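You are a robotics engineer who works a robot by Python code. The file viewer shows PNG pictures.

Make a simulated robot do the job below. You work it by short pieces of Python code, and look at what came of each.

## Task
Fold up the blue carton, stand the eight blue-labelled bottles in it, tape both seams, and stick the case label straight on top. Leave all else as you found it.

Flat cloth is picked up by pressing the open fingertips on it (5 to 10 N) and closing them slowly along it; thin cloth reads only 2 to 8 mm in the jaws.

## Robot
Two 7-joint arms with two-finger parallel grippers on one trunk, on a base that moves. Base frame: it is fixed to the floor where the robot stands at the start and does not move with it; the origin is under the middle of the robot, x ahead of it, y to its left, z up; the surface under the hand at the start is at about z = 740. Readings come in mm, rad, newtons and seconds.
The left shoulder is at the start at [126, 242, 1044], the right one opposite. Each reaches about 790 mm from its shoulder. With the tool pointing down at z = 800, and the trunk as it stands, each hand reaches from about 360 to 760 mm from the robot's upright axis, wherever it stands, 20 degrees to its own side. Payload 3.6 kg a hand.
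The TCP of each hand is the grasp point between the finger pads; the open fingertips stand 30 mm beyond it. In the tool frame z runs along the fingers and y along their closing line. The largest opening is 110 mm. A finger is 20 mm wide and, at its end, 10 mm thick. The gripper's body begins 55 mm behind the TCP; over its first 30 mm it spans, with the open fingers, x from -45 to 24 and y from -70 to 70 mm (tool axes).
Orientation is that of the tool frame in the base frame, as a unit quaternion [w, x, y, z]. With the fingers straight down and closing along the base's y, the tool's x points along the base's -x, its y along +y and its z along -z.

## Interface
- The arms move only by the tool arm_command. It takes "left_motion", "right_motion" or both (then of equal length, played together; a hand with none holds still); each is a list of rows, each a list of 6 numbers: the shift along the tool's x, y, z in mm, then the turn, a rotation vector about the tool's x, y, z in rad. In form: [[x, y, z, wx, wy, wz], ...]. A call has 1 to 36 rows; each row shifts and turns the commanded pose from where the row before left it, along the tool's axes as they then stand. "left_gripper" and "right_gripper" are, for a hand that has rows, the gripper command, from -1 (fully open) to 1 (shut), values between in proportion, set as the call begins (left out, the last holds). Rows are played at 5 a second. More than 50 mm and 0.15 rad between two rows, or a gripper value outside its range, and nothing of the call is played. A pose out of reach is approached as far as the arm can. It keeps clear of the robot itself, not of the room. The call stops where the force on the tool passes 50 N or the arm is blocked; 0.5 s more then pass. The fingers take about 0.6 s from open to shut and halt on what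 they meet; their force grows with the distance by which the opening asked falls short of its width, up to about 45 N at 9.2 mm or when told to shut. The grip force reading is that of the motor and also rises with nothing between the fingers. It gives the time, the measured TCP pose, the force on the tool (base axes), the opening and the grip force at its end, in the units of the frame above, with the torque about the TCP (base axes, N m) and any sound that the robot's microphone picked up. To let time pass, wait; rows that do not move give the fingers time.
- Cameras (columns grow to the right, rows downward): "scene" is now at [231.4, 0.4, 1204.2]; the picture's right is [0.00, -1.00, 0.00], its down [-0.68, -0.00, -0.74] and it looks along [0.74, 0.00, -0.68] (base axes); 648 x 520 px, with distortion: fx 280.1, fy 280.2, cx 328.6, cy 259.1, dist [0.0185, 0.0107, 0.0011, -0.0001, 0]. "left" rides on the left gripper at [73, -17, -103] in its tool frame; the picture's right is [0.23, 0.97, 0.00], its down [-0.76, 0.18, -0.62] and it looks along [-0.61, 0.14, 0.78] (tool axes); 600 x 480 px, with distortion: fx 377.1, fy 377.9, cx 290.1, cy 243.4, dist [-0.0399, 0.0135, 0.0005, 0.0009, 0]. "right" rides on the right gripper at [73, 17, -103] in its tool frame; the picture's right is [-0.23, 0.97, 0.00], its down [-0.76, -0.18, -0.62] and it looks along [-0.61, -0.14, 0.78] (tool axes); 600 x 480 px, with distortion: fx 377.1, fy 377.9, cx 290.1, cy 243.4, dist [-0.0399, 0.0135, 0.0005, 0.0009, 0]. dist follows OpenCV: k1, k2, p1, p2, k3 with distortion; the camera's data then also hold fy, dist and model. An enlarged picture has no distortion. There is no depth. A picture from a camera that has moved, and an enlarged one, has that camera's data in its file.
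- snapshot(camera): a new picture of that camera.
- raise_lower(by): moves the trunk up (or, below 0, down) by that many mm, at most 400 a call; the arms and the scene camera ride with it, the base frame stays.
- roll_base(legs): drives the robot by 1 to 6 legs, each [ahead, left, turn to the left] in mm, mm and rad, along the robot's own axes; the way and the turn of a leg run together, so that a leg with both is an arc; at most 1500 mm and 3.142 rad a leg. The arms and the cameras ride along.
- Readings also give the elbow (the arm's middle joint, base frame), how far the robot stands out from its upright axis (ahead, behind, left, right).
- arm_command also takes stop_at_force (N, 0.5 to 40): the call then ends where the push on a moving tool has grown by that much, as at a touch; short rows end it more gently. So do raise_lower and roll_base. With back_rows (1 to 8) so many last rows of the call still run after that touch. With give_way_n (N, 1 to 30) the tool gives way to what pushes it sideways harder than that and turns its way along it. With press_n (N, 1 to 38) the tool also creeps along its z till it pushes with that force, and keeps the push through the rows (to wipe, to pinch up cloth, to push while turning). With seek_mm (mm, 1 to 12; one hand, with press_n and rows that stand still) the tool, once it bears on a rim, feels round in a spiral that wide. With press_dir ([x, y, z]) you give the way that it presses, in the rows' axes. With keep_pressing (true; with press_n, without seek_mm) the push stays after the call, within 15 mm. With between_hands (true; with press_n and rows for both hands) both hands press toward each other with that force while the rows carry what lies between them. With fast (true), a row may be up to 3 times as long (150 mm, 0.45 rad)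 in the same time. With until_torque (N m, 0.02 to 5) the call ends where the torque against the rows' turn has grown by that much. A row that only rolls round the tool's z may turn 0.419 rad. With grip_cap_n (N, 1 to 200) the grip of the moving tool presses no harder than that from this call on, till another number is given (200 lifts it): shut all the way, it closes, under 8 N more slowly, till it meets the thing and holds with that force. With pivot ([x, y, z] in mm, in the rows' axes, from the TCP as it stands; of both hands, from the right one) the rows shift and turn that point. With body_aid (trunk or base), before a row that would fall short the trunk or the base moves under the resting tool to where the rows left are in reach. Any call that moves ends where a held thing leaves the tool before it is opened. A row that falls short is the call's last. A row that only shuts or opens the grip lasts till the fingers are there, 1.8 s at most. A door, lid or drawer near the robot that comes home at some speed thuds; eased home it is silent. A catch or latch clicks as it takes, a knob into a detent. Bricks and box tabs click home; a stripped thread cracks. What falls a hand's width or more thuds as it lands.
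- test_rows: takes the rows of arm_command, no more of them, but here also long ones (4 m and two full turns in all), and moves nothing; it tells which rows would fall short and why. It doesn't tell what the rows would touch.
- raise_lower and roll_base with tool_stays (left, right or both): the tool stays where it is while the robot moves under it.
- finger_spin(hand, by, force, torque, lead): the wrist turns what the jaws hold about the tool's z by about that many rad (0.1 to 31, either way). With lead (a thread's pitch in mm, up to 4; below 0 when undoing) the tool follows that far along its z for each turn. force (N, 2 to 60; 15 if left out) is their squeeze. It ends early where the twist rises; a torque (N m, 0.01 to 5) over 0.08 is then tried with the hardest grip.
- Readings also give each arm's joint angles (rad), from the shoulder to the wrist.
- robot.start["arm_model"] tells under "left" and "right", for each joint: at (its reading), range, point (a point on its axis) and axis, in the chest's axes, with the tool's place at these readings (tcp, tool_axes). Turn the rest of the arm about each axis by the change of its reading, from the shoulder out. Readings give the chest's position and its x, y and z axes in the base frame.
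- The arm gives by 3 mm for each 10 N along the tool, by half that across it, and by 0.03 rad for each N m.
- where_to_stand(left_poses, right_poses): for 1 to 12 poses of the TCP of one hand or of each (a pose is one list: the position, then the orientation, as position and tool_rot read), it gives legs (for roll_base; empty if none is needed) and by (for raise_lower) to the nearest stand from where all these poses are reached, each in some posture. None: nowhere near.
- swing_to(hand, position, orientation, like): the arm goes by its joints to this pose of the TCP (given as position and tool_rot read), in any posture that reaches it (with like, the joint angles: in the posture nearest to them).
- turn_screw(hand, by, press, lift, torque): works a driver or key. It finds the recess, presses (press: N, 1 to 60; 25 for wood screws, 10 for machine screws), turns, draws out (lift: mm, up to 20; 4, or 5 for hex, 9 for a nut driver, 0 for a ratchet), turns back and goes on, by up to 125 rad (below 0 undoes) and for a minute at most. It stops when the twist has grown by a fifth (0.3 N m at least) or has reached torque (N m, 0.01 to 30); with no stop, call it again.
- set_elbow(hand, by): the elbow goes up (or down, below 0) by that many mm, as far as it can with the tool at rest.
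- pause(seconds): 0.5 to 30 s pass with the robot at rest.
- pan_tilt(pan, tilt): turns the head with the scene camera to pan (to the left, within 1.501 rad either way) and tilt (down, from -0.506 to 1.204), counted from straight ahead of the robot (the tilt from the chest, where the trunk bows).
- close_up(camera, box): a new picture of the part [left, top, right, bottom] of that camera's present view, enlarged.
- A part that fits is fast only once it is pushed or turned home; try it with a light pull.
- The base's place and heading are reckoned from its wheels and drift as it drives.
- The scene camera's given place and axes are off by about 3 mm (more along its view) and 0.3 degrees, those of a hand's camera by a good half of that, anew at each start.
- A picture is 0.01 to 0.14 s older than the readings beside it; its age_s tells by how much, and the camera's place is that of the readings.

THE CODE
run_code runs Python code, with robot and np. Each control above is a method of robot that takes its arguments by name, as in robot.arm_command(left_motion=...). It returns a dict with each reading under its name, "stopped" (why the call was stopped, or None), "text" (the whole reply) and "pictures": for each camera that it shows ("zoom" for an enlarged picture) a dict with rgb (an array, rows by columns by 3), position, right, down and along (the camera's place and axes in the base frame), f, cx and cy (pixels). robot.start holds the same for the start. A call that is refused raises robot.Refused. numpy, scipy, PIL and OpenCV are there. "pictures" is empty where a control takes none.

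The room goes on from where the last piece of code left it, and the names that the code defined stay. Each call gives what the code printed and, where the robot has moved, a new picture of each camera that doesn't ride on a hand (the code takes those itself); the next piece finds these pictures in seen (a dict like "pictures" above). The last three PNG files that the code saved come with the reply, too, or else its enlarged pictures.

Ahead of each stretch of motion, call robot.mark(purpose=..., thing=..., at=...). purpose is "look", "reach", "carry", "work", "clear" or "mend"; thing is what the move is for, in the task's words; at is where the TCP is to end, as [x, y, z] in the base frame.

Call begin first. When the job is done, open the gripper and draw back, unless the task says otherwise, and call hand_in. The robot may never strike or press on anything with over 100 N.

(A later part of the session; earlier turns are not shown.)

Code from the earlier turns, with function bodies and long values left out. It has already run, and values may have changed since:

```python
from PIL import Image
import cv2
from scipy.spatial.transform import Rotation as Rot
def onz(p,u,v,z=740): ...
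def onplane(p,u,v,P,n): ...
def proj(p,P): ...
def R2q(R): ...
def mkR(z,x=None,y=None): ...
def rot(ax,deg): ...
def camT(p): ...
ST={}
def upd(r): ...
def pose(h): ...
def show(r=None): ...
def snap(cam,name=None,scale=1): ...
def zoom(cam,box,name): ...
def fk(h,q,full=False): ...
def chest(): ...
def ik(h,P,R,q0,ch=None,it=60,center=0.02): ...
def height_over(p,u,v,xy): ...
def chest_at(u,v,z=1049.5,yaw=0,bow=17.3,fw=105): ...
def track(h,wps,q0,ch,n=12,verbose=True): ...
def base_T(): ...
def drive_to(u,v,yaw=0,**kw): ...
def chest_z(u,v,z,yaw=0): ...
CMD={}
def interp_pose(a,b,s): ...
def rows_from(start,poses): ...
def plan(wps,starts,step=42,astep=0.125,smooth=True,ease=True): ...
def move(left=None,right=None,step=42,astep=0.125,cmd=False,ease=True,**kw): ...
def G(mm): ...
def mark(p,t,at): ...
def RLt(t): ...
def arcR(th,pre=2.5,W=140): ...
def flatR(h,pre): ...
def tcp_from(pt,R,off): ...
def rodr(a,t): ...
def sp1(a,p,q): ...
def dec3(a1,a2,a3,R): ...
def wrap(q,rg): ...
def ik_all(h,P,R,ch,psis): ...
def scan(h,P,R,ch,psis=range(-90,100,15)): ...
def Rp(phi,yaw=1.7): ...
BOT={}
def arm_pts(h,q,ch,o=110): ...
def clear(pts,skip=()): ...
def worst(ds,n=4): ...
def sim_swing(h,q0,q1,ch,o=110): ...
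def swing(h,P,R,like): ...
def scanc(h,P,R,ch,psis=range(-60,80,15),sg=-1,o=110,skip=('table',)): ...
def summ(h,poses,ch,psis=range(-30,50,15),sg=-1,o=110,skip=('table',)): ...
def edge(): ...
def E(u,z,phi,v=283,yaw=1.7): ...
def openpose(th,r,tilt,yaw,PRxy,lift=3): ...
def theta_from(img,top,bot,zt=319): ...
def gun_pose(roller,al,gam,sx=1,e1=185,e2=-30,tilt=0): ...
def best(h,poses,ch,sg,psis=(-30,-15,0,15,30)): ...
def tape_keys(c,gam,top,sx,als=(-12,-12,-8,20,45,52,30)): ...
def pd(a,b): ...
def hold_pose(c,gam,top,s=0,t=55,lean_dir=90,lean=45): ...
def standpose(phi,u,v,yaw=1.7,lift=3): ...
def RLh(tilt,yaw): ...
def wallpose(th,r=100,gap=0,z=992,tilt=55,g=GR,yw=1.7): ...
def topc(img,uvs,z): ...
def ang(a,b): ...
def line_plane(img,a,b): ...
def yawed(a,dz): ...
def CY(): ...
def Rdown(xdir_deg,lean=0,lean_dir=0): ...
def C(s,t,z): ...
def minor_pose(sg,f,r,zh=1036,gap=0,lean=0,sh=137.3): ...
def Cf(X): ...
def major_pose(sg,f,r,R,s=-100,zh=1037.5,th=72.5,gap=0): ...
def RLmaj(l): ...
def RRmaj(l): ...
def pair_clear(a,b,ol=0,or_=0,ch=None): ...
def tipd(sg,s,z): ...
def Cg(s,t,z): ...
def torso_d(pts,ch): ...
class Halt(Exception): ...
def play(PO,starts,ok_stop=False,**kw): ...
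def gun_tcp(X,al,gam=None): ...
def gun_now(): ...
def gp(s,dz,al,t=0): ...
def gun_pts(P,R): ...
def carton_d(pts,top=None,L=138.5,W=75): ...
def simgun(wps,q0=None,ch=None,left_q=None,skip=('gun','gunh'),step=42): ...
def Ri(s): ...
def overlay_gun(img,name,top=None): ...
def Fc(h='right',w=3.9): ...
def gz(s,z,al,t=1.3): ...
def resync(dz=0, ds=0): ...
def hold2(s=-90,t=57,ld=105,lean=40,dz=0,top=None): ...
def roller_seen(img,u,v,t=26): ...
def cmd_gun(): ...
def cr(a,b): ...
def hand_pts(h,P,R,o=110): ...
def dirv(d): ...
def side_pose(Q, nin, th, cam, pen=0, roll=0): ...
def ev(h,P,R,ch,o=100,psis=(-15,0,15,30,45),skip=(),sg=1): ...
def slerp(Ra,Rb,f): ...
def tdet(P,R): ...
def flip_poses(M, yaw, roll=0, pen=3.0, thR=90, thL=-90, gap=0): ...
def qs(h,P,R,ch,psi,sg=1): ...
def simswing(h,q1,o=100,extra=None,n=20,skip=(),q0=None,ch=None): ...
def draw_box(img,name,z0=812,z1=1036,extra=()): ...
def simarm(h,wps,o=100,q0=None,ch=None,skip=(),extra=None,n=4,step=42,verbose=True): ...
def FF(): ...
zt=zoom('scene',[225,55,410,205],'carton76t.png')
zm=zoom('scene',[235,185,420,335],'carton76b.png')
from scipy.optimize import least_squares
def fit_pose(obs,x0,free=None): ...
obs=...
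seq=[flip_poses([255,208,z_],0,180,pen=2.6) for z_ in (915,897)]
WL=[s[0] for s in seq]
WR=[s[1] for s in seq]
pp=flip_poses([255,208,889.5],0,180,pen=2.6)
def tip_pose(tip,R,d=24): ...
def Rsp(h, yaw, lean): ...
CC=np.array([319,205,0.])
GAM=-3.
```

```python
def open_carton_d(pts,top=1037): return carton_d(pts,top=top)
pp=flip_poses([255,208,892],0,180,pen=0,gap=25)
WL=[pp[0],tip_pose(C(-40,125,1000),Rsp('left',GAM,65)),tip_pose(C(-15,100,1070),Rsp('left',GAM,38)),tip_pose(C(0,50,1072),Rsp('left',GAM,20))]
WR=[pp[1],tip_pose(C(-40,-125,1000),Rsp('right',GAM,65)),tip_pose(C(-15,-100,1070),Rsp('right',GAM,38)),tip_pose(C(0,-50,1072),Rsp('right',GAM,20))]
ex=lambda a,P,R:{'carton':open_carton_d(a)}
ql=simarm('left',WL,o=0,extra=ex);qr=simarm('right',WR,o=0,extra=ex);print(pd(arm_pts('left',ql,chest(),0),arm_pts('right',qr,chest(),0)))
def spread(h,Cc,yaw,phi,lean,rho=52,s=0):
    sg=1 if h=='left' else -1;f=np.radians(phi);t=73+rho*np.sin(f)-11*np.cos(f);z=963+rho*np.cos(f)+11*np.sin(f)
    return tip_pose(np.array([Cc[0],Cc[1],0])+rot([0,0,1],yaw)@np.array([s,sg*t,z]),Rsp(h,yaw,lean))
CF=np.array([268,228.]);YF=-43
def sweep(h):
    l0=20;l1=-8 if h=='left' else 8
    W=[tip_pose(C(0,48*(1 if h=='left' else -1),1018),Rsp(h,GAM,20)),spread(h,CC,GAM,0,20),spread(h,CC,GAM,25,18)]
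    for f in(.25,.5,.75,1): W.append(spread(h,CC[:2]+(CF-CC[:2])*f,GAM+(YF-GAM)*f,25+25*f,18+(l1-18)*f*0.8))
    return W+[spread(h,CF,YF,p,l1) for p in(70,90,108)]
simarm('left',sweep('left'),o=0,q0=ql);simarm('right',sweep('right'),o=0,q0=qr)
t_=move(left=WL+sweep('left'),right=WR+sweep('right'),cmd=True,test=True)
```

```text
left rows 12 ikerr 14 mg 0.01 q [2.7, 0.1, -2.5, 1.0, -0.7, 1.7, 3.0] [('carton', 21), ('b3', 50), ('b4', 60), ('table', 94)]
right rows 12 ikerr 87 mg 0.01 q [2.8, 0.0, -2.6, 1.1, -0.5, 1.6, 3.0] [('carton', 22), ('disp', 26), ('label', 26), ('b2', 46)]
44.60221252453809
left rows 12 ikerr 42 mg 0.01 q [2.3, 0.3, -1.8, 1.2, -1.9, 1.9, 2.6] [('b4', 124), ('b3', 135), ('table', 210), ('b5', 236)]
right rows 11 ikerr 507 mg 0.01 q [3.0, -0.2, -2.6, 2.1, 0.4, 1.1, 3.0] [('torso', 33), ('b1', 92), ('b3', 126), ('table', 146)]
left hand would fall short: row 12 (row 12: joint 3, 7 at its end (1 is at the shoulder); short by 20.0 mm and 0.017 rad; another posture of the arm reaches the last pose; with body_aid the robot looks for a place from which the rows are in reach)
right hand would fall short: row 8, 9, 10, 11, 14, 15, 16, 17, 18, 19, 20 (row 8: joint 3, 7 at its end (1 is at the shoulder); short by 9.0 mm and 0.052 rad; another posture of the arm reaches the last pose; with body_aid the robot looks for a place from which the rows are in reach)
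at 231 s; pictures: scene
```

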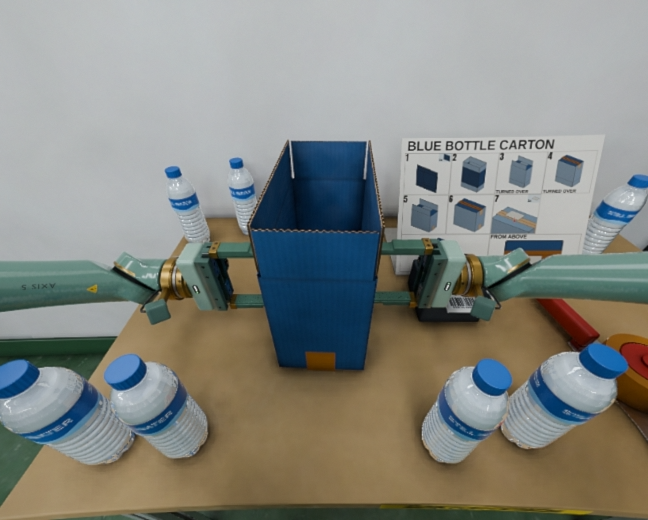

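```python
ROLL=90
def Rsp(h,yaw,lean,roll=None):
    roll=ROLL if roll is None else roll
    return Rdown(yaw+180+(-roll if h=='left' else roll),lean,yaw+(90 if h=='left' else -90))
for ROLL in (90,180):
    WL=[pp[0],tip_pose(C(-40,125,1005),Rsp('left',GAM,65,ROLL*.3)),tip_pose(C(-15,100,1072),Rsp('left',GAM,40,ROLL*.7)),tip_pose(C(0,50,1072),Rsp('left',GAM,20))]
    WR=[pp[1],tip_pose(C(-40,-125,1005),Rsp('right',GAM,65,ROLL*.3)),tip_pose(C(-15,-100,1072),Rsp('right',GAM,40,ROLL*.7)),tip_pose(C(0,-50,1072),Rsp('right',GAM,20))]
    print(ROLL,WL[-1][1][:,0].round(1),WR[-1][1][:,0].round(1))
    ql=simarm('left',WL,o=0,extra=ex);qr=simarm('right',WR,o=0,extra=ex);print(pd(arm_pts('left',ql,chest(),0),arm_pts('right',qr,chest(),0)))
    simarm('left',sweep('left'),o=0,q0=ql);simarm('right',sweep('right'),o=0,q0=qr)
    t_=move(left=WL+sweep('left'),right=WR+sweep('right'),cmd=True,test=True)
```

```text
90 [ 0.   0.9 -0.3] [-0.  -0.9 -0.3]
left rows 18 ikerr 0 mg 0.48 q [2.3, 0.3, -1.7, 1.0, -1.6, 2.0, 1.7] [('carton', 21), ('b3', 50), ('b4', 60), ('table', 94)]
right rows 18 ikerr 0 mg 0.36 q [2.4, 0.3, -1.7, 1.1, -1.6, 1.9, 1.9] [('carton', 22), ('label', 26), ('disp', 26), ('b2', 45)]
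75.10909656247756
left rows 12 ikerr 0 mg 0.63 q [2.3, 0.3, -1.9, 1.2, -1.9, 1.9, 1.0] [('b4', 122), ('b3', 136), ('table', 210), ('b5', 230)]
right rows 11 ikerr 17 mg 0.01 q [1.9, 0.4, -1.2, 2.0, -2.3, 2.3, 3.0] [('b2', 72), ('b1', 115), ('torso', 128), ('disp', 200)]
every row is in reach
180 [ 1.  -0.1 -0. ] [ 1.  -0.1 -0. ]
left rows 29 ikerr 0 mg 0.50 q [2.3, 0.3, -1.6, 1.0, -1.6, 2.0, 0.1] [('carton', 22), ('b3', 50), ('b4', 60), ('table', 94)]
right rows 29 ikerr 0 mg 0.46 q [2.3, 0.3, -1.6, 1.1, -1.6, 1.9, 0.3] [('carton', 23), ('label', 26), ('disp', 26), ('b2', 45)]
58.19403957897751
left rows 12 ikerr 0 mg 0.63 q [2.3, 0.3, -1.9, 1.2, -1.9, 1.9, -0.5] [('b4', 120), ('b3', 136), ('b5', 209), ('table', 210)]
right rows 11 ikerr 0 mg 0.56 q [2.2, 0.5, -1.6, 2.0, -1.8, 1.8, 1.6] [('b1', 116), ('b2', 125), ('torso', 148), ('card', 198)]
every row is in reach
at 231 s; pictures: scene
```

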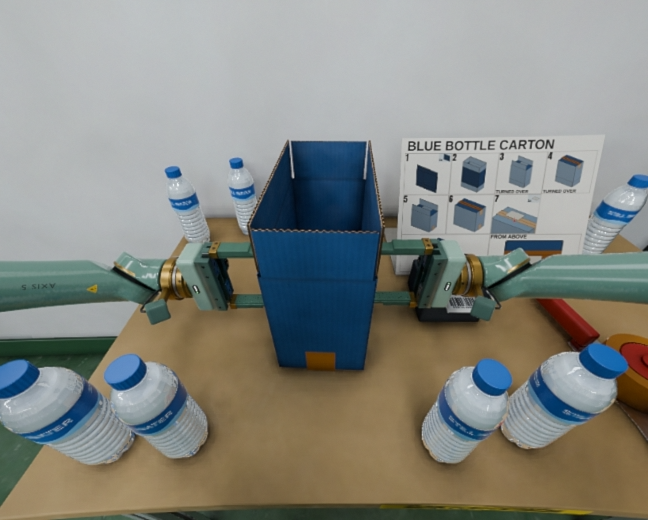

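```python
ROLL=180
mark('clear','carton',pp[1][0])
r=move(left=WL[:1],right=WR[:1],cmd=True,step=16,quiet=True)
mark('reach','long top flaps of the carton',WR[-1][0])
r=move(left=WL[1:],right=WR[1:],cmd=True,lg=1,rg=1,astep=0.142,hold=1)
zt=zoom('scene',[200,110,440,390],'carton77.png')
c1=snap('left','L77.png',1.2);c2=snap('right','R77.png',1.2)
```

```text
t 237.3 stopped: None
left p [ 320.8  262.5 1092.8] z [-0.02, -0.34, -0.94] x [1.0, -0.05, -0.0] F [ 0.9 -0.   0.1] M [0.01, -0.0, 0.0] open 0.0 gf 31.9
   q [2.51, 0.23, -2.02, 1.01, -1.18, 1.79, 0.07] elbow [  89.   487.5 1222.6]
right p [ 316.4  151.2 1095.2] z [0.02, 0.34, -0.94] x [1.0, -0.05, 0.0] F [-0.1  1.1  0.2] M [-0.01, -0.02, 0.0] open 0.0 gf 34.8
   q [2.54, 0.22, -2.02, 1.06, -1.16, 1.71, 0.25] elbow [  81.1  -83.1 1225.4]
  >> left joints allow a turn about the tool's z of: [2.967, -3.142]
  >> right joints allow a turn about the tool's z of: [2.967, -3.316]
at 237 s; pictures: scene, carton77.png, L77.png, R77.png
```

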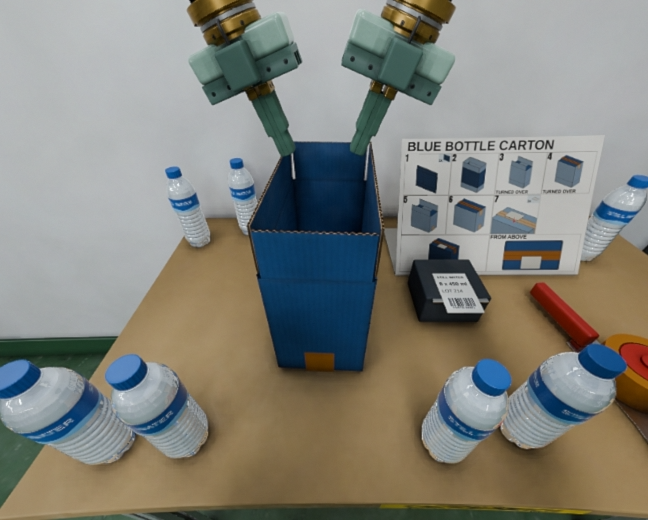

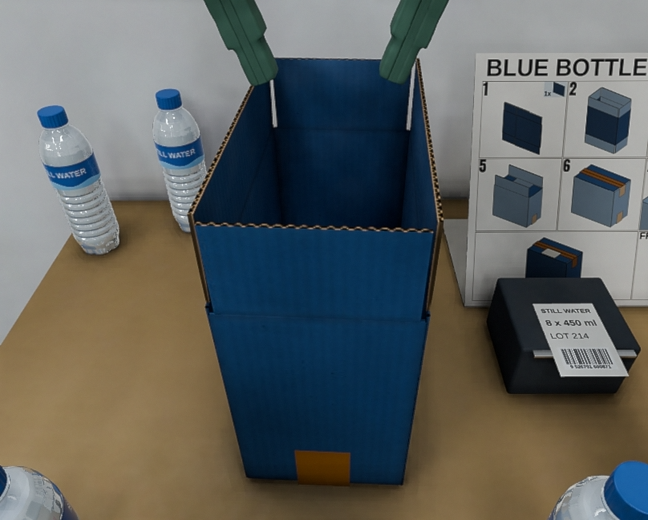

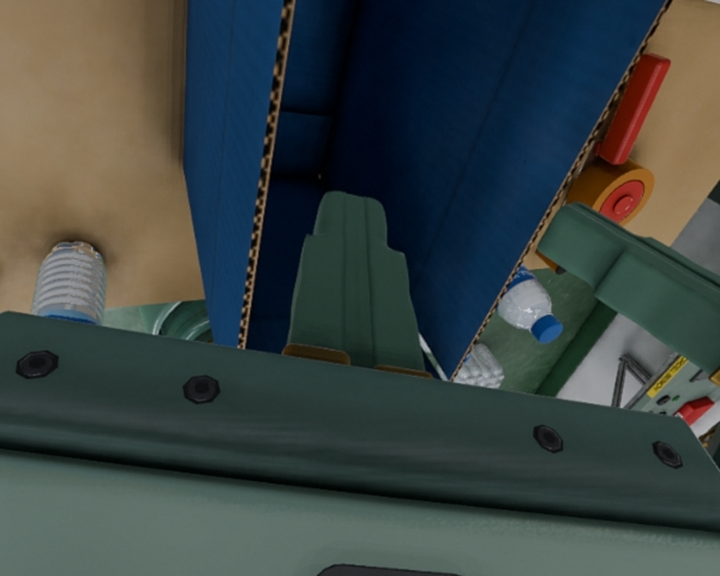

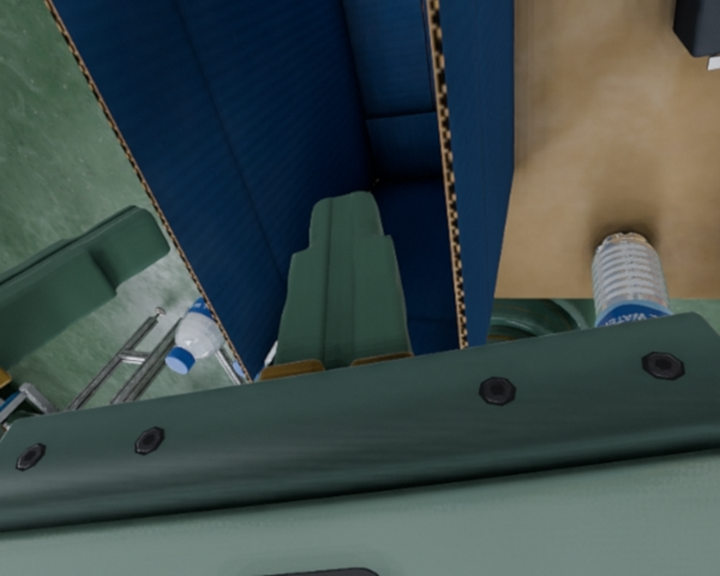

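```python
def fit_flat(obs,x0):
    def f(x):
        Rr=rot([0,0,1],x[2])
        return np.concatenate([proj(img,[np.array([x[0],x[1],740])+Rr@np.array(m,float)])[0]-np.array(px) for img,px,m in obs])
    s=least_squares(f,x0);print(s.x.round(1),'res',f(s.x).round(1));return s.x
obs=[(zt,(246,477),(-137,74,4)),(zt,(404,485),(-137,-74,4)),(zt,(191,217),(-133.5,73.5,298.5)),(zt,(441,222),(-133.5,-73.5,298.5)),(zt,(418,59),(133.5,-73.5,298.5)),(zt,(207,312),(-137,74,221)),(zt,(429,318),(-137,-74,221))]
x=fit_flat(obs,[319,205,-3])
for img,pxs in ((c1,[(288,5),(243,345),(668,3),(452,378)]),(c2,[(50,3),(248,380),(433,3),(463,345)])):
    print([Cf(onz(img,u/1.2,v/1.2,1038.5)).round(1).tolist() for u,v in pxs])
```

```text
[316.1 206.6  -3.1] res [-0.5 -0.7 -0.  -0.8 -5.  -4.3  4.4 -1.5 -0.7 -2.3 -0.5  0.9  1.9  3.3]
[[52.3, 70.8, 1038.5], [-89.0, 71.3, 1038.5], [80.4, -74.6, 1038.5], [-140.2, -71.6, 1038.5]]
[[80.1, 70.8, 1038.5], [-141.7, 75.5, 1038.5], [52.4, -72.8, 1038.5], [-88.5, -70.7, 1038.5]]
at 237 s; pictures: none, as the robot has not moved
```

```python
CC=np.array([317.5,205,0.]);GAM=-3.
SL,SR=sweep('left'),sweep('right')
mark('work','long top flaps of the carton, spreading them',SR[-1][0])
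r=move(left=SL[:3],right=SR[:3],step=20,hold=2);FF()
```

```text
t 239.1 stopped: None
left p [ 321.   293.8 1040.2] z [-0.02, -0.32, -0.95] x [1.0, -0.06, -0.0] F [ -1.9 -12.6  -1.6] M [-0.34, 0.03, -0.04] open 0.0 gf 30.6
   q [2.46, 0.35, -2.04, 1.19, -1.21, 1.65, 0.13] elbow [  91.   523.8 1203.9]
right p [ 311.9  114.8 1039.7] z [0.02, 0.32, -0.95] x [1.0, -0.05, 0.0] F [ 0.5 11.2  2.7] M [0.37, -0.01, 0.01] open 0.0 gf 34.7
   q [2.5, 0.36, -2.06, 1.28, -1.17, 1.54, 0.32] elbow [  81.1 -129.1 1214. ]
  >> left_mean force: [0.92, -11.54, -0.96]
  >> right_mean force: [-0.8, 10.57, 3.02]
  >> left joints allow a turn about the tool's z of: [3.142, -2.967]
  >> right joints allow a turn about the tool's z of: [2.793, -3.316]
L [ -0.2 -11.6  -1. ] R [ 0.2 10.6  3. ] M [-0.34, -0.02, -0.04] [0.37, 0.04, 0.01]
at 239 s; pictures: scene
```

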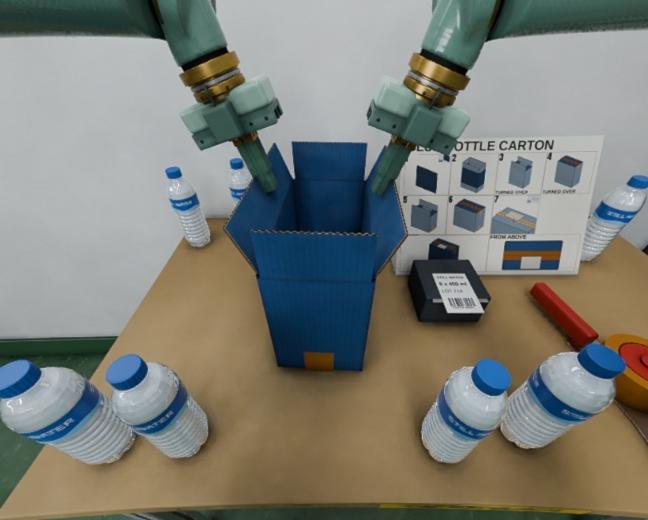

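```python
def yawpart(h):
    l1=-8 if h=='left' else 8
    return [spread(h,CC[:2]+(CF-CC[:2])*f,GAM+(YF-GAM)*f,25+4*f,18-6*f) for f in(.25,.5,.75,1)]
simarm('left',yawpart('left'),o=0);simarm('right',yawpart('right'),o=0)
r=move(left=yawpart('left'),right=yawpart('right'),cmd=True,step=20,astep=0.08,hold=2)
CC0,GAM0=CC.copy(),GAM
CC=np.r_[CF,0.];GAM=YF;FF()
```

```text
left rows 7 ikerr 0 mg 0.58 q [2.3, 0.2, -1.8, 0.9, -1.7, 2.2, -0.8] [('b4', 136), ('b3', 141), ('b5', 241), ('wall', 242)]
right rows 7 ikerr 0 mg 0.52 q [2.4, 0.4, -1.6, 1.8, -1.7, 1.8, 1.6] [('b2', 155), ('torso', 157), ('b1', 172), ('card', 210)]
t 241.8 stopped: None
left p [ 328.3  293.5 1036.7] z [-0.15, -0.16, -0.97] x [0.73, -0.68, -0.0] F [-7.6 -8.  -0.9] M [-0.22, 0.24, -0.02] open 0.0 gf 30.7
   q [2.42, 0.16, -2.11, 0.9, -1.33, 2.01, -0.81] elbow [ 107.4  469.9 1195.2]
right p [ 206.2  159.3 1037.9] z [0.16, 0.17, -0.97] x [0.73, -0.68, 0.0] F [7.8 7.9 0.2] M [0.22, -0.25, 0.0] open 0.0 gf 34.9
   q [2.71, 0.36, -2.01, 1.78, -1.29, 1.37, 1.56] elbow [  43.3 -125.1 1261.8]
  >> left_mean force: [-7.34, -9.84, 0.3]
  >> right_mean force: [6.66, 9.82, -0.95]
  >> left joints allow a turn about the tool's z of: [2.094, -3.84]
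  >> right joints allow a turn about the tool's z of: [1.571, -4.538]
L [ -0.5 -12.3   0.3] R [-0.1 11.9 -1. ] M [-0.25, 0.21, -0.02] [0.25, -0.22, 0.0]
at 242 s; pictures: scene
```

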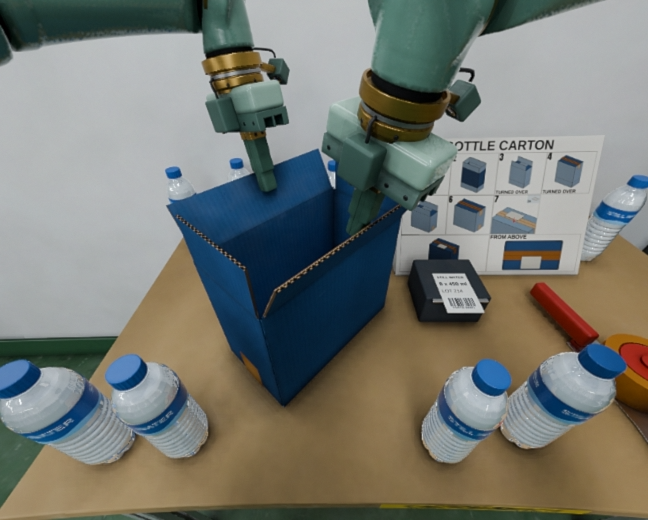

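```python
def sp2(ph,ll,lr): return spread('left',CF,YF,ph,ll),spread('right',CF,YF,ph,lr)
S_=[sp2(40,8,10),sp2(52,3,8),sp2(65,-2,8)]
r=move(left=[s[0] for s in S_],right=[s[1] for s in S_],cmd=True,step=8,hold=2);FF()
```

```text
t 243.4 stopped: None
left p [ 344.2  309.7 1021.5] z [0.02, 0.02, -1.0] x [0.73, -0.68, 0.0] F [-5.1 -5.5  4. ] M [-0.15, 0.12, -0.01] open 0.0 gf 31.1
   q [2.46, 0.16, -2.16, 1.03, -1.45, 1.84, -0.66] elbow [ 100.1  469.9 1206.3]
right p [ 189.7  141.2 1020.5] z [0.1, 0.12, -0.99] x [0.73, -0.68, -0.0] F [6.4 6.8 3.9] M [0.23, -0.18, -0.02] open 0.0 gf 35.2
   q [2.67, 0.41, -1.99, 1.86, -1.36, 1.44, 1.57] elbow [  46.9 -140.4 1248. ]
  >> left_mean force: [-3.33, -7.2, 3.35]
  >> right_mean force: [5.02, 7.7, 3.72]
  >> left joints allow a turn about the tool's z of: [2.269, -3.665]
  >> right joints allow a turn about the tool's z of: [1.571, -4.538]
L [ 1.3 -7.8  3.4] R [-0.2  9.2  3.7] M [-0.17, 0.1, -0.01] [0.25, -0.14, -0.02]
at 243 s; pictures: scene
```

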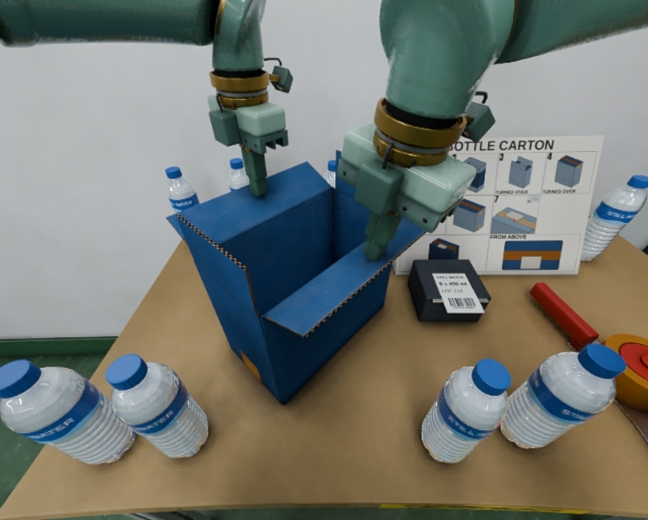

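```python
def sp2(ph,ll,lr,rho=50): return spread('left',CF,YF,ph,ll,rho),spread('right',CF,YF,ph,lr,rho)
S_=[sp2(80,-5,8),sp2(95,-8,8),sp2(108,-8,8)]
r=move(left=[s[0] for s in S_],right=[s[1] for s in S_],cmd=True,step=11,hold=2);FF()
zt=zoom('scene',[150,150,450,420],'carton78.png')
```

```text
t 244.8 stopped: None
left p [348.  315.9 988.6] z [0.1, 0.09, -0.99] x [0.73, -0.68, 0.01] F [-2.5 -5.4  8.7] M [-0.19, 0.1, -0.01] open 0.0 gf 31.1
   q [2.46, 0.18, -2.2, 1.16, -1.48, 1.69, -0.51] elbow [ 101.3  472.3 1202.8]
right p [182.3 136.  986.2] z [0.11, 0.11, -0.99] x [0.73, -0.68, -0.0] F [3.1 3.1 9.1] M [0.19, -0.18, -0.04] open 0.0 gf 35.0
   q [2.62, 0.43, -2.01, 1.94, -1.4, 1.36, 1.66] elbow [  59. -147. 1235.]
  >> left_mean force: [-2.21, -4.7, 9.38]
  >> right_mean force: [3.45, 3.47, 9.41]
  >> left joints allow a turn about the tool's z of: [2.443, -3.491]
  >> right joints allow a turn about the tool's z of: [1.396, -4.538]
L [ 0.8 -5.1  9.4] R [0.9 4.8 9.4] M [-0.2, 0.07, -0.01] [0.21, -0.15, -0.04]
at 245 s; pictures: scene, carton78.png
```

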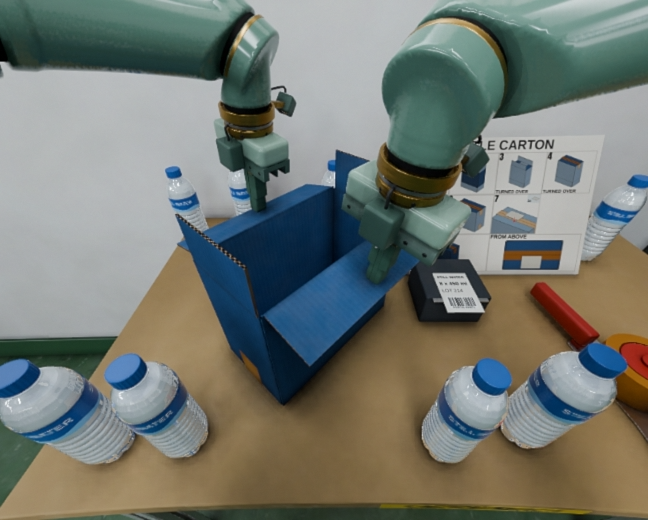

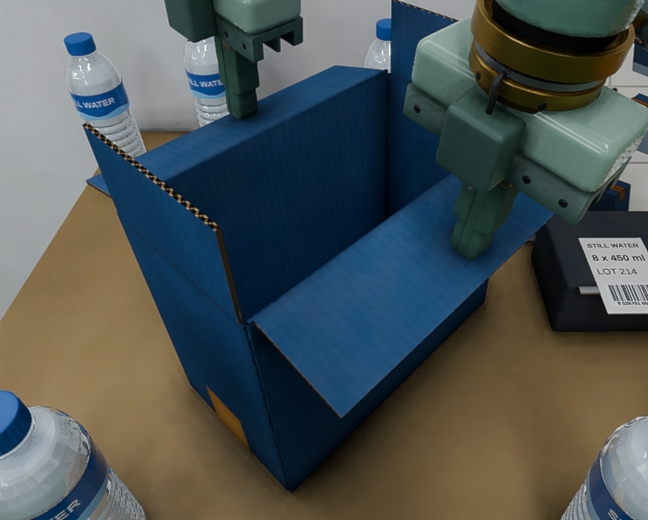

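```python
S_=[sp2(88,-8,8),sp2(62,-8,8),sp2(36,-8,8),sp2(15,-8,8,62)]
mark('clear','long top flaps of the carton',S_[-1][1][0]+[0,0,120])
r=move(left=[s[0] for s in S_],right=[s[1] for s in S_],cmd=True,step=20);FF()
r=upd(robot.raise_lower(by=120)); show(); print(chest()[0])
for h in('left','right'): CMD[h]=pose(h)
zt=zoom('scene',[170,170,440,420],'carton79.png')
zb1=zoom('scene',[400,335,560,455],'b12.png')
zb3=zoom('scene',[85,330,255,455],'b34.png')
```

```text
t 246.4 stopped: None
left p [ 318.   283.  1049.7] z [0.1, 0.1, -0.99] x [0.73, -0.68, 0.0] F [-0.9  0.4  0.2] M [-0.04, -0.04, 0.0] open 0.0 gf 31.3
   q [2.58, 0.12, -2.16, 1.15, -1.45, 1.83, -0.53] elbow [  78.6  454.8 1237.3]
right p [ 212.9  168.4 1050.1] z [0.09, 0.1, -0.99] x [0.73, -0.69, -0.0] F [0.6 0.3 0.3] M [-0.01, -0.01, 0.0] open 0.0 gf 35.0
   q [2.66, 0.29, -1.96, 1.64, -1.33, 1.57, 1.45] elbow [  55.  -105.  1254.6]
  >> left joints allow a turn about the tool's z of: [2.443, -3.491]
  >> right joints allow a turn about the tool's z of: [1.571, -4.363]
L [-1.  -0.3  0.2] R [0.2 0.6 0.3] M [-0.03, -0.04, 0.0] [-0.01, -0.01, 0.0]
t 248.4 stopped: None
left p [ 320.   282.  1168.7] z [0.1, 0.1, -0.99] x [0.73, -0.68, 0.0] F [0.3 2.1 0.5] M [-0.03, 0.03, 0.02] open 0.0 gf 31.6
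   q [2.3, 0.0, -2.14, 0.79, -1.58, 1.96, -0.76] elbow [  56.9  415.9 1320.2]
right p [ 213.3  166.7 1169.4] z [0.1, 0.1, -0.99] x [0.73, -0.68, 0.0] F [-0.  -0.1 -0.2] M [-0.03, 0.03, 0.0] open 0.0 gf 34.4
   q [2.38, 0.26, -1.87, 1.45, -1.5, 1.7, 1.32] elbow [  36.4  -93.9 1344.3]
[-232.   201.1 1169.9]
at 248 s; pictures: scene, carton79.png, b12.png, b34.png
```

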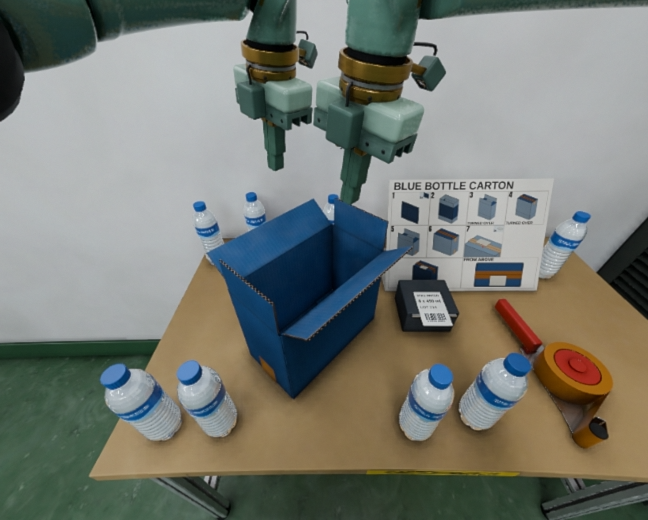

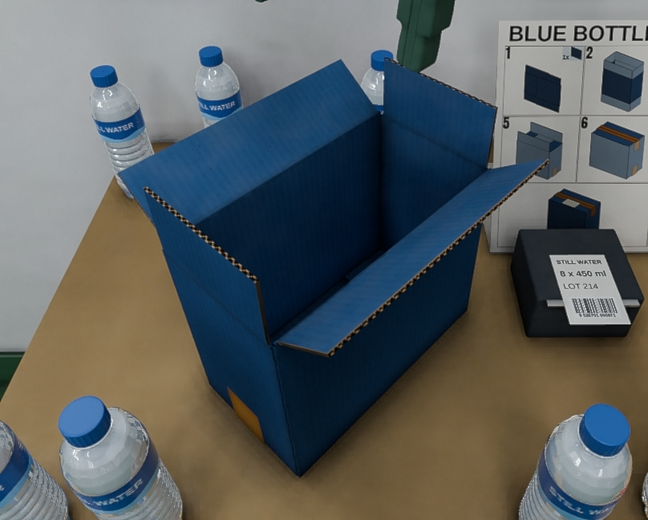

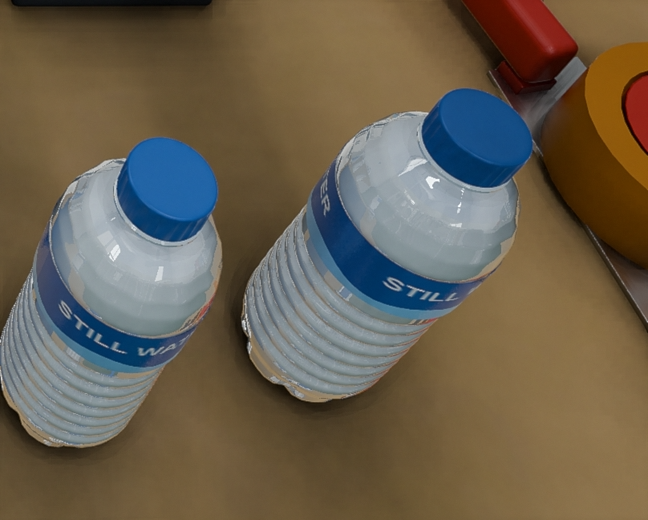

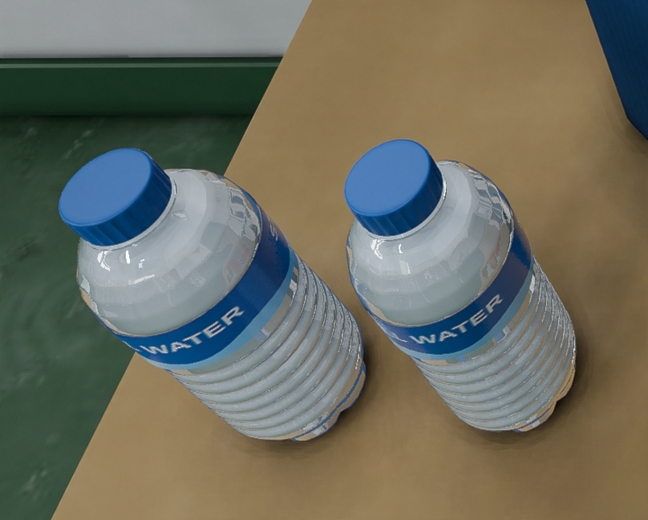

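```python
obs=[(zt,(299,477),(-137,-74,3)),(zt,(468,309),(137,-74,3)),(zt,(208,380),(-137,74,3)),(zt,(273,345),(-137,-74,221)),(zt,(381,113),(135,72,223)),(zt,(487,168),(135,-72,223))]
x=fit_flat(obs,[268,228,-43])
CC=np.array([x[0],x[1],0]);GAM=x[2]
for nm,px,s_ in(('right major near',(331,355),-133.5),('right major far',(548,161),133.5),('left major near',(119,174),-133.5),('left major far',(342,60),133.5)):
    X=Cf(onplane(zt,*px,C(s_,0,0),CY()[:,0]));print(nm,X,np.degrees(np.arctan2(abs(X[1])-73,X[2]-964)).round())
for nm,px in(('near minor',(147,188)),('near minor',(258,280)),('far minor',(386,58)),('far minor',(496,108))): print(nm,Cf(onz(zt,*px,1032)))
for k,img,px in(('b1',zb1,(171,180)),('b2',zb1,(487,129)),('b3',zb3,(387,177)),('b4',zb3,(106,187))): BOT[k]=onz(img,*px,937)[:2];print(k,BOT[k])
def draw_bottle(img,xys,name,prof=((937,15),(921,15.5),(915,17),(905,26),(890,32),(860,32),(760,32),(741,28))):
    im=np.ascontiguousarray(img['rgb'].astype(np.uint8)).copy();th=np.linspace(0,2*np.pi,50)
    for xy in xys:
        for z_,r_ in prof: cv2.polylines(im,[np.round(proj(img,np.c_[xy[0]+r_*np.cos(th),xy[1]+r_*np.sin(th),th*0+z_])*8).astype(np.int32)],False,(255,255,0),1,cv2.LINE_AA,3)
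    Image.fromarray(im).save(name)
draw_bottle(zb1,[BOT['b1'],BOT['b2']],'b12o.png')
z7=zoom('scene',[180,185,280,265],'b67.png');draw_bottle(z7,[BOT['b6'],BOT['b7']],'b67o.png')
```

```text
[272.2 231.3 -43.4] res [-0.7 -2.3 -1.2 -1.3  1.5 -0.2  0.2  2.1 -0.9 -0.2  0.8  2. ]
right major near [-133.5 -134.7 1012. ] 52.0
right major far [ 133.5 -129.9 1007.2] 53.0
left major near [-133.5  130.  1005.4] 54.0
left major far [ 133.5  128.5 1007.4] 52.0
near minor [-137.8   64.3 1032. ]
near minor [-135.9  -69.5 1032. ]
far minor [ 137.2   66.5 1032. ]
far minor [ 138.2  -67.9 1032. ]
b1 [74.7 37.1]
b2 [ 93.8 -83.7]
b3 [ 82.  404.6]
b4 [ 78.2 508.3]
at 248 s; pictures: b12o.png, b67.png, b67o.png
```

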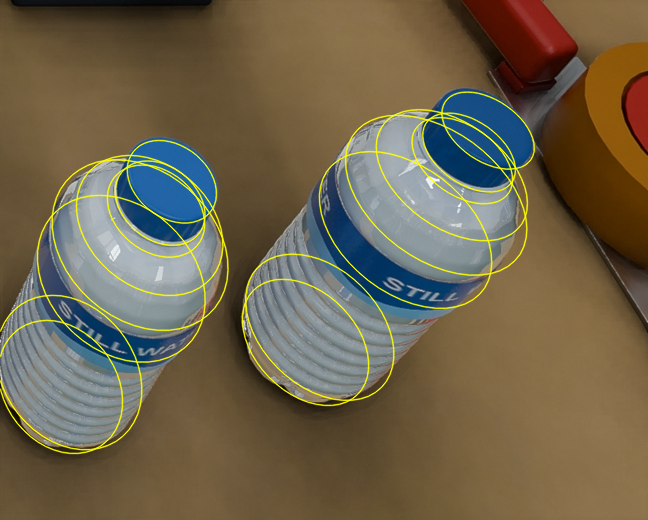

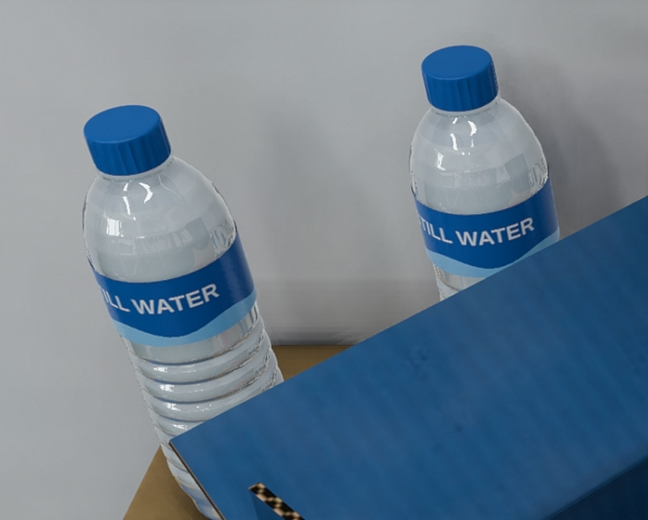

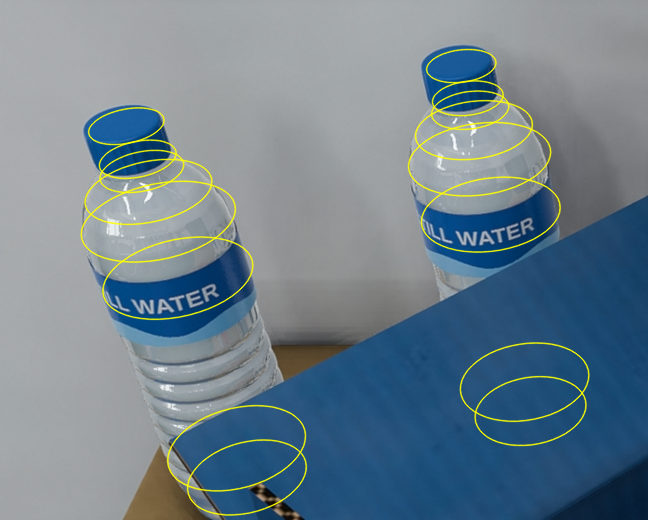

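```python
def bpose(xy,th,lean,dz=0,back=0):
    R=Rdown(th,lean,th+180);return (np.array([xy[0],xy[1],928.5+dz])-(22.5+back)*R[:,2],R)
FLAP={'maj':52,'min':0}
def shell_d(pts):
    # distance of spheres to the open carton's walls and flaps
    X=(pts[:,:3]-CC)@CY();r=pts[:,3];s,t,z=np.abs(X[:,0]),np.abs(X[:,1]),X[:,2]
    def seg(a,b,p0,p1,over):
        p0=np.array(p0,float);d=np.array(p1)-p0;k=np.clip(((a-p0[0])*d[0]+(b-p0[1])*d[1])/(d@d),0,1)
        return np.sqrt((a-p0[0]-k*d[0])**2+(b-p0[1]-k*d[1])**2+np.maximum(over,0)**2)-r-1.7
    f=np.radians(FLAP['maj']);g=np.radians(FLAP['min'])
    return {'wall':min(seg(t,z,(73.5,740),(73.5,964),s-137).min(),seg(s,z,(137,740),(137,962),t-74).min()),'major':seg(t,z,(73.5,964),(73.5+72*np.sin(f),964+72*np.cos(f)),s-133.5).min(),'minor':seg(s,z,(137,962),(137+70*np.sin(g),962+70*np.cos(g)),t-68).min()}
def shell(a,P,R): return {'c_'+k:v for k,v in shell_d(a).items()}
THL,THR=GAM,GAM+90
WL=[(np.array([190,370,1130.]),Rdown(THL,-8,THL+180)),bpose(BOT['b3'],THL,-14,0,65)]
WR=[(np.array([140,100,1125.]),Rdown(GAM+50,14,GAM+230)),bpose(BOT['b1'],THR,20,0,65)]
ql=simarm('left',WL+[bpose(BOT['b3'],THL,-14)],o=70,extra=shell,skip=('b3',));qr=simarm('right',WR+[bpose(BOT['b1'],THR,20)],o=70,extra=shell,skip=('b1',))
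t_=move(left=WL,right=WR,test=True)
if 'every row' in t_['text']:
    mark('reach','bottles',WR[-1][0]); r=move(left=WL,right=WR,lg=G(66),rg=G(66),hold=1)
    c1=snap('left','L80.png',1.2);c2=snap('right','R80.png',1.2)
```

```text
left rows 10 ikerr 0 mg 0.38 q [1.9, 0.7, -1.9, 2.1, -2.0, 1.8, -0.0] [('c_minor', -16), ('c_wall', 45), ('b4', 54), ('c_major', 66)]
right rows 16 ikerr 47 mg 0.01 q [1.7, 1.0, -1.8, 2.5, -2.3, 1.4, 0.3] [('b2', 57), ('c_major', 80), ('torso', 82), ('c_minor', 141)]
right hand would fall short: row 13, 14 (row 13: joint 4 at its end (1 is at the shoulder); short by 14.0 mm and 0.052 rad; the last pose is in reach with the trunk moved by 100.0 mm; with body_aid the robot looks for a place from which the rows are in reach)
at 248 s; pictures: scene
```

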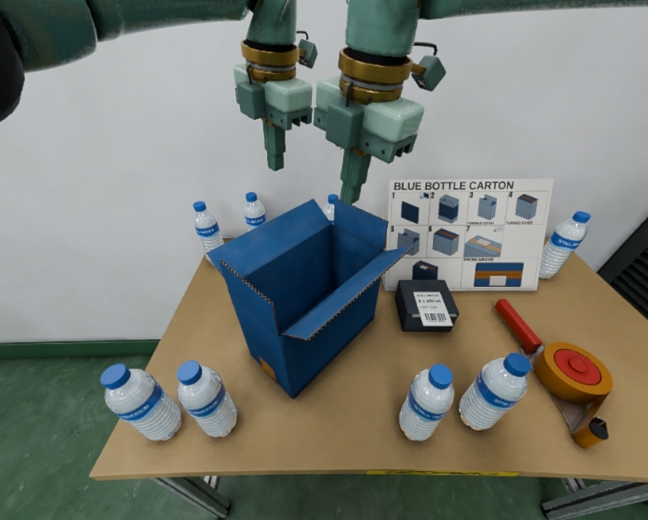

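```python
def bot_pts(P,R,grasp):
    # spheres for the held bottle; grasp=(P0,R0,xy)
    P0,R0,xy=grasp;L=np.array([(xy[0],xy[1],z_) for z_ in np.linspace(771,880,6)]);rim=[(xy[0]+27*np.cos(a),xy[1]+27*np.sin(a),745) for a in np.linspace(0,6.28,9)[:-1]]
    X=np.vstack([L,rim]);X=((X-P0)@R0)@R.T+P;return np.c_[X,[32]*6+[5]*8]
def shellb(grasp,skip=()):
    def f(a,P,R):
        d=shell(a,P,R);b=bot_pts(P,R,grasp);d.update({'B_'+k:v for k,v in shell_d(b).items()});d.update({'B_'+k:v for k,v in clear(b,skip+('table',)).items()});return d
    return f
def sl(s,t): return C(s,t,0)[:2]
LL,LR=-14,12
gL=bpose(BOT['b3'],15,LL);gR=bpose(BOT['b1'],70,LR)
WL=[(np.array([190,390,1130.]),Rdown(-10,-8,170)),bpose(BOT['b3'],15,LL,0,65)]
WR=[(np.array([140,100,1125.]),Rdown(GAM+60,8,GAM+240)),bpose(BOT['b1'],70,LR,0,65)]
ql=simarm('left',WL+[gL],o=66,extra=shell,skip=('b3',));qr=simarm('right',WR+[gR],o=66,extra=shell,skip=('b1',))
CL=[bpose(BOT['b3'],15,LL,60),bpose(sl(-235,-10),THL+20,LL,270),bpose(sl(-190,-15),THL+10,LL,308),bpose(sl(-85,-25),THL,LL,308),bpose(sl(-85,-25),THL,LL,200),bpose(sl(-99,-35),THL,LL,60),bpose(sl(-101,-36.5),THL,LL,7)]
CR=[bpose(BOT['b1'],70,LR,60),bpose(sl(-25,-225),THR+10,LR,245),bpose(sl(-30,-175),THR,LR,283),bpose(sl(-34,-95),THR,LR,283),bpose(sl(-34,-15),THR,LR,235),bpose(sl(-30,22),THR,LR,170),bpose(sl(-33,35),THR,LR,60),bpose(sl(-34,36.5),THR,LR,4)]
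simarm('left',CL[:5],o=31,q0=ql,extra=shellb((*gL,BOT['b3']),('b3',)),skip=('b3',),n=6);simarm('left',CL,o=31,q0=ql,extra=shell,skip=('b3',),n=6)
simarm('right',CR[:6],o=31,q0=qr,extra=shellb((*gR,BOT['b1']),('b1',)),skip=('b1',),n=6);simarm('right',CR,o=31,q0=qr,extra=shell,skip=('b1',),n=6)
move(left=WL+[gL]+CL,test=True);move(right=WR+[gR]+CR,test=True)
```

```text
left rows 12 ikerr 0 mg 0.40 q [1.8, 0.9, -1.8, 2.1, -1.9, 1.8, 0.9] [('c_minor', 40), ('b4', 42), ('c_major', 62), ('c_wall', 68)]
right rows 19 ikerr 0 mg 0.11 q [1.8, 1.0, -1.7, 2.4, -2.1, 1.5, -0.2] [('b2', 72), ('c_major', 84), ('torso', 112), ('c_minor', 140)]
left rows 15 ikerr 0 mg 0.34 q [2.3, 0.2, -1.9, 1.3, -1.7, 2.2, -0.5] [('B_minor', 14), ('B_major', 15), ('B_b4', 38), ('c_minor', 52), ('b4', 62), ('c_major', 72)]
left rows 19 ikerr 0 mg 0.32 q [1.9, 0.2, -1.9, 1.5, -1.8, 1.8, -0.1] [('c_wall', 7), ('c_major', 9), ('c_minor', 11), ('b4', 62), ('torso', 166), ('table', 186)]
right rows 15 ikerr 0 mg 0.12 q [2.1, -0.0, -1.7, 1.1, -1.8, 1.7, -0.3] [('B_major', 12), ('B_b2', 57), ('B_minor', 69), ('b2', 87), ('c_major', 98), ('c_minor', 100)]
right rows 19 ikerr 0 mg 0.12 q [1.8, -0.0, -1.8, 1.1, -1.9, 1.4, -0.1] [('c_wall', 24), ('c_major', 28), ('c_minor', 47), ('b2', 87), ('torso', 112), ('b3', 176)]
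left hand would fall short: row 25, 26, 27, 28, 29, 30 (row 25: the arm would meet the other arm; short by 34.0 mm and 0.0 rad; another posture of the arm reaches the last pose; with body_aid the robot looks for a place from which the rows are in reach)
right hand would fall short: row 29, 30, 31, 32, 33, 34, 35, 36 (row 29: the arm would meet the other arm; short by 41.0 mm and 0.0 rad; another posture of the arm reaches the last pose; with body_aid the robot looks for a place from which the rows are in reach)
at 248 s; pictures: scene
```

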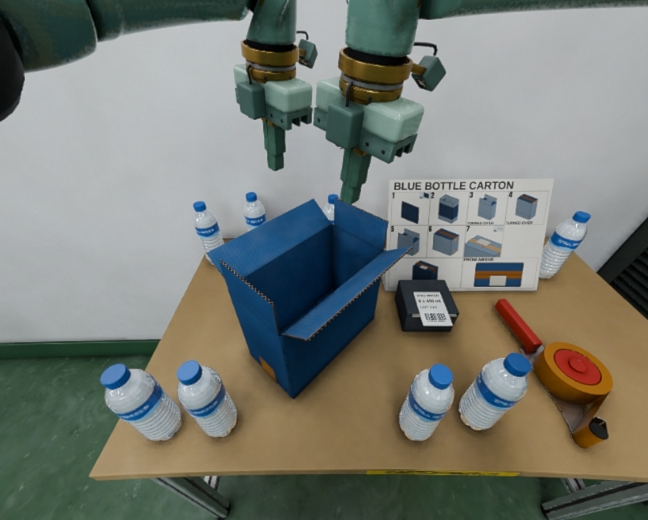

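```python
mark('reach','bottles',gR[0]); r=move(left=WL,right=WR,lg=G(66),rg=G(66),astep=0.14,hold=1)
def cap_find(h,xy,name,z=937):
    img=snap(h);u,v=proj(img,[[xy[0],xy[1],z]])[0];w=75
    zi=zoom(h,[max(0,u-w),max(0,v-w*.8),u+w,v+w*.8],name)
    im=np.ascontiguousarray(zi['rgb'].astype(np.uint8)).copy();th=np.linspace(0,2*np.pi,60)
    for z_ in(z,z-17): cv2.polylines(im,[np.round(proj(zi,np.c_[xy[0]+15.5*np.cos(th),xy[1]+15.5*np.sin(th),th*0+z_])*8).astype(np.int32)],False,(255,255,0),1,cv2.LINE_AA,3)
    Image.fromarray(im).save(name);return zi
zl=cap_find('left',BOT['b3'],'capL.png');zr=cap_find('right',BOT['b1'],'capR.png')
```

```text
t 252.1 stopped: None
left p [  99.   412.1 1014. ] z [-0.24, -0.07, -0.97] x [0.93, 0.25, -0.25] F [0.  0.2 0.3] M [0.0, 0.02, 0.02] open 65.8 gf 0.1
   q [2.26, 0.84, -2.13, 2.05, -1.55, 1.61, 0.81] elbow [ -13.6  655.6 1272.6]
right p [  68.6   20.8 1016. ] z [0.06, 0.2, -0.98] x [0.33, 0.92, 0.21] F [-0.3 -0.3 -0.8] M [-0.0, 0.04, -0.01] open 66.0 gf 0.1
   q [2.26, 0.97, -2.04, 2.39, -1.78, 1.35, -0.27] elbow [ -39.  -286.6 1258.8]
  >> left joints allow a turn about the tool's z of: [3.665, -2.094]
  >> right joints allow a turn about the tool's z of: [3.316, -2.618]
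at 252 s; pictures: scene, capL.png, capR.png
```

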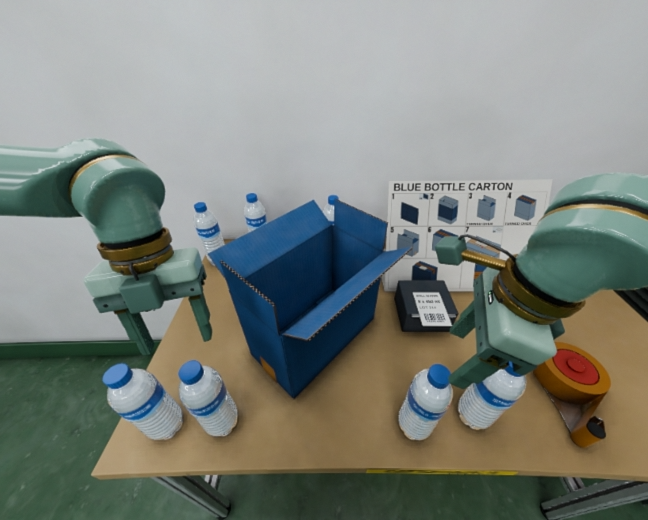

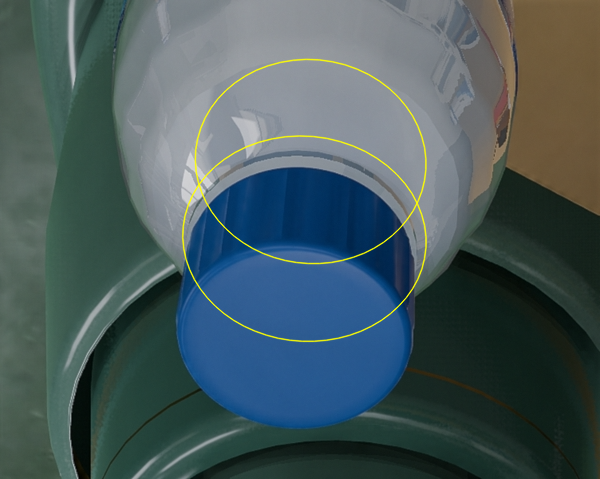

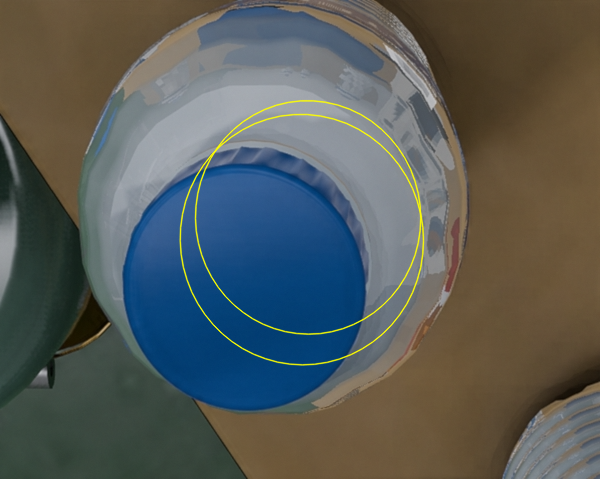

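```python
zb1=zoom('scene',[400,335,500,415],'b12.png');zb3=zoom('scene',[95,340,225,444],'b34.png')
def cap_fit(zi,guess_px):
    # centre of the light top face of a cap
    return guess_px
print('L on z',[onz(zl,294,338,z_).round(1).tolist() for z_ in(933,937,941,945)])
print('R on z',[onz(zr,245,290,z_).round(1).tolist() for z_ in(933,937,941,945)])
print(zl['position'],zr['position'],zl['f'],zr['f'])
```

```text
L on z [[65.1, 397.2, 933.0], [68.1, 398.6, 937.0], [71.1, 400.0, 941.0], [74.1, 401.3, 945.0]]
R on z [[64.7, 35.5, 933.0], [65.4, 36.0, 937.0], [66.2, 36.5, 941.0], [66.9, 37.0, 945.0]]
[ 188.1  453.1 1096.2] [ 101.9   61.2 1131.2] 1486.4 1486.4
at 252 s; pictures: b12.png, b34.png
```

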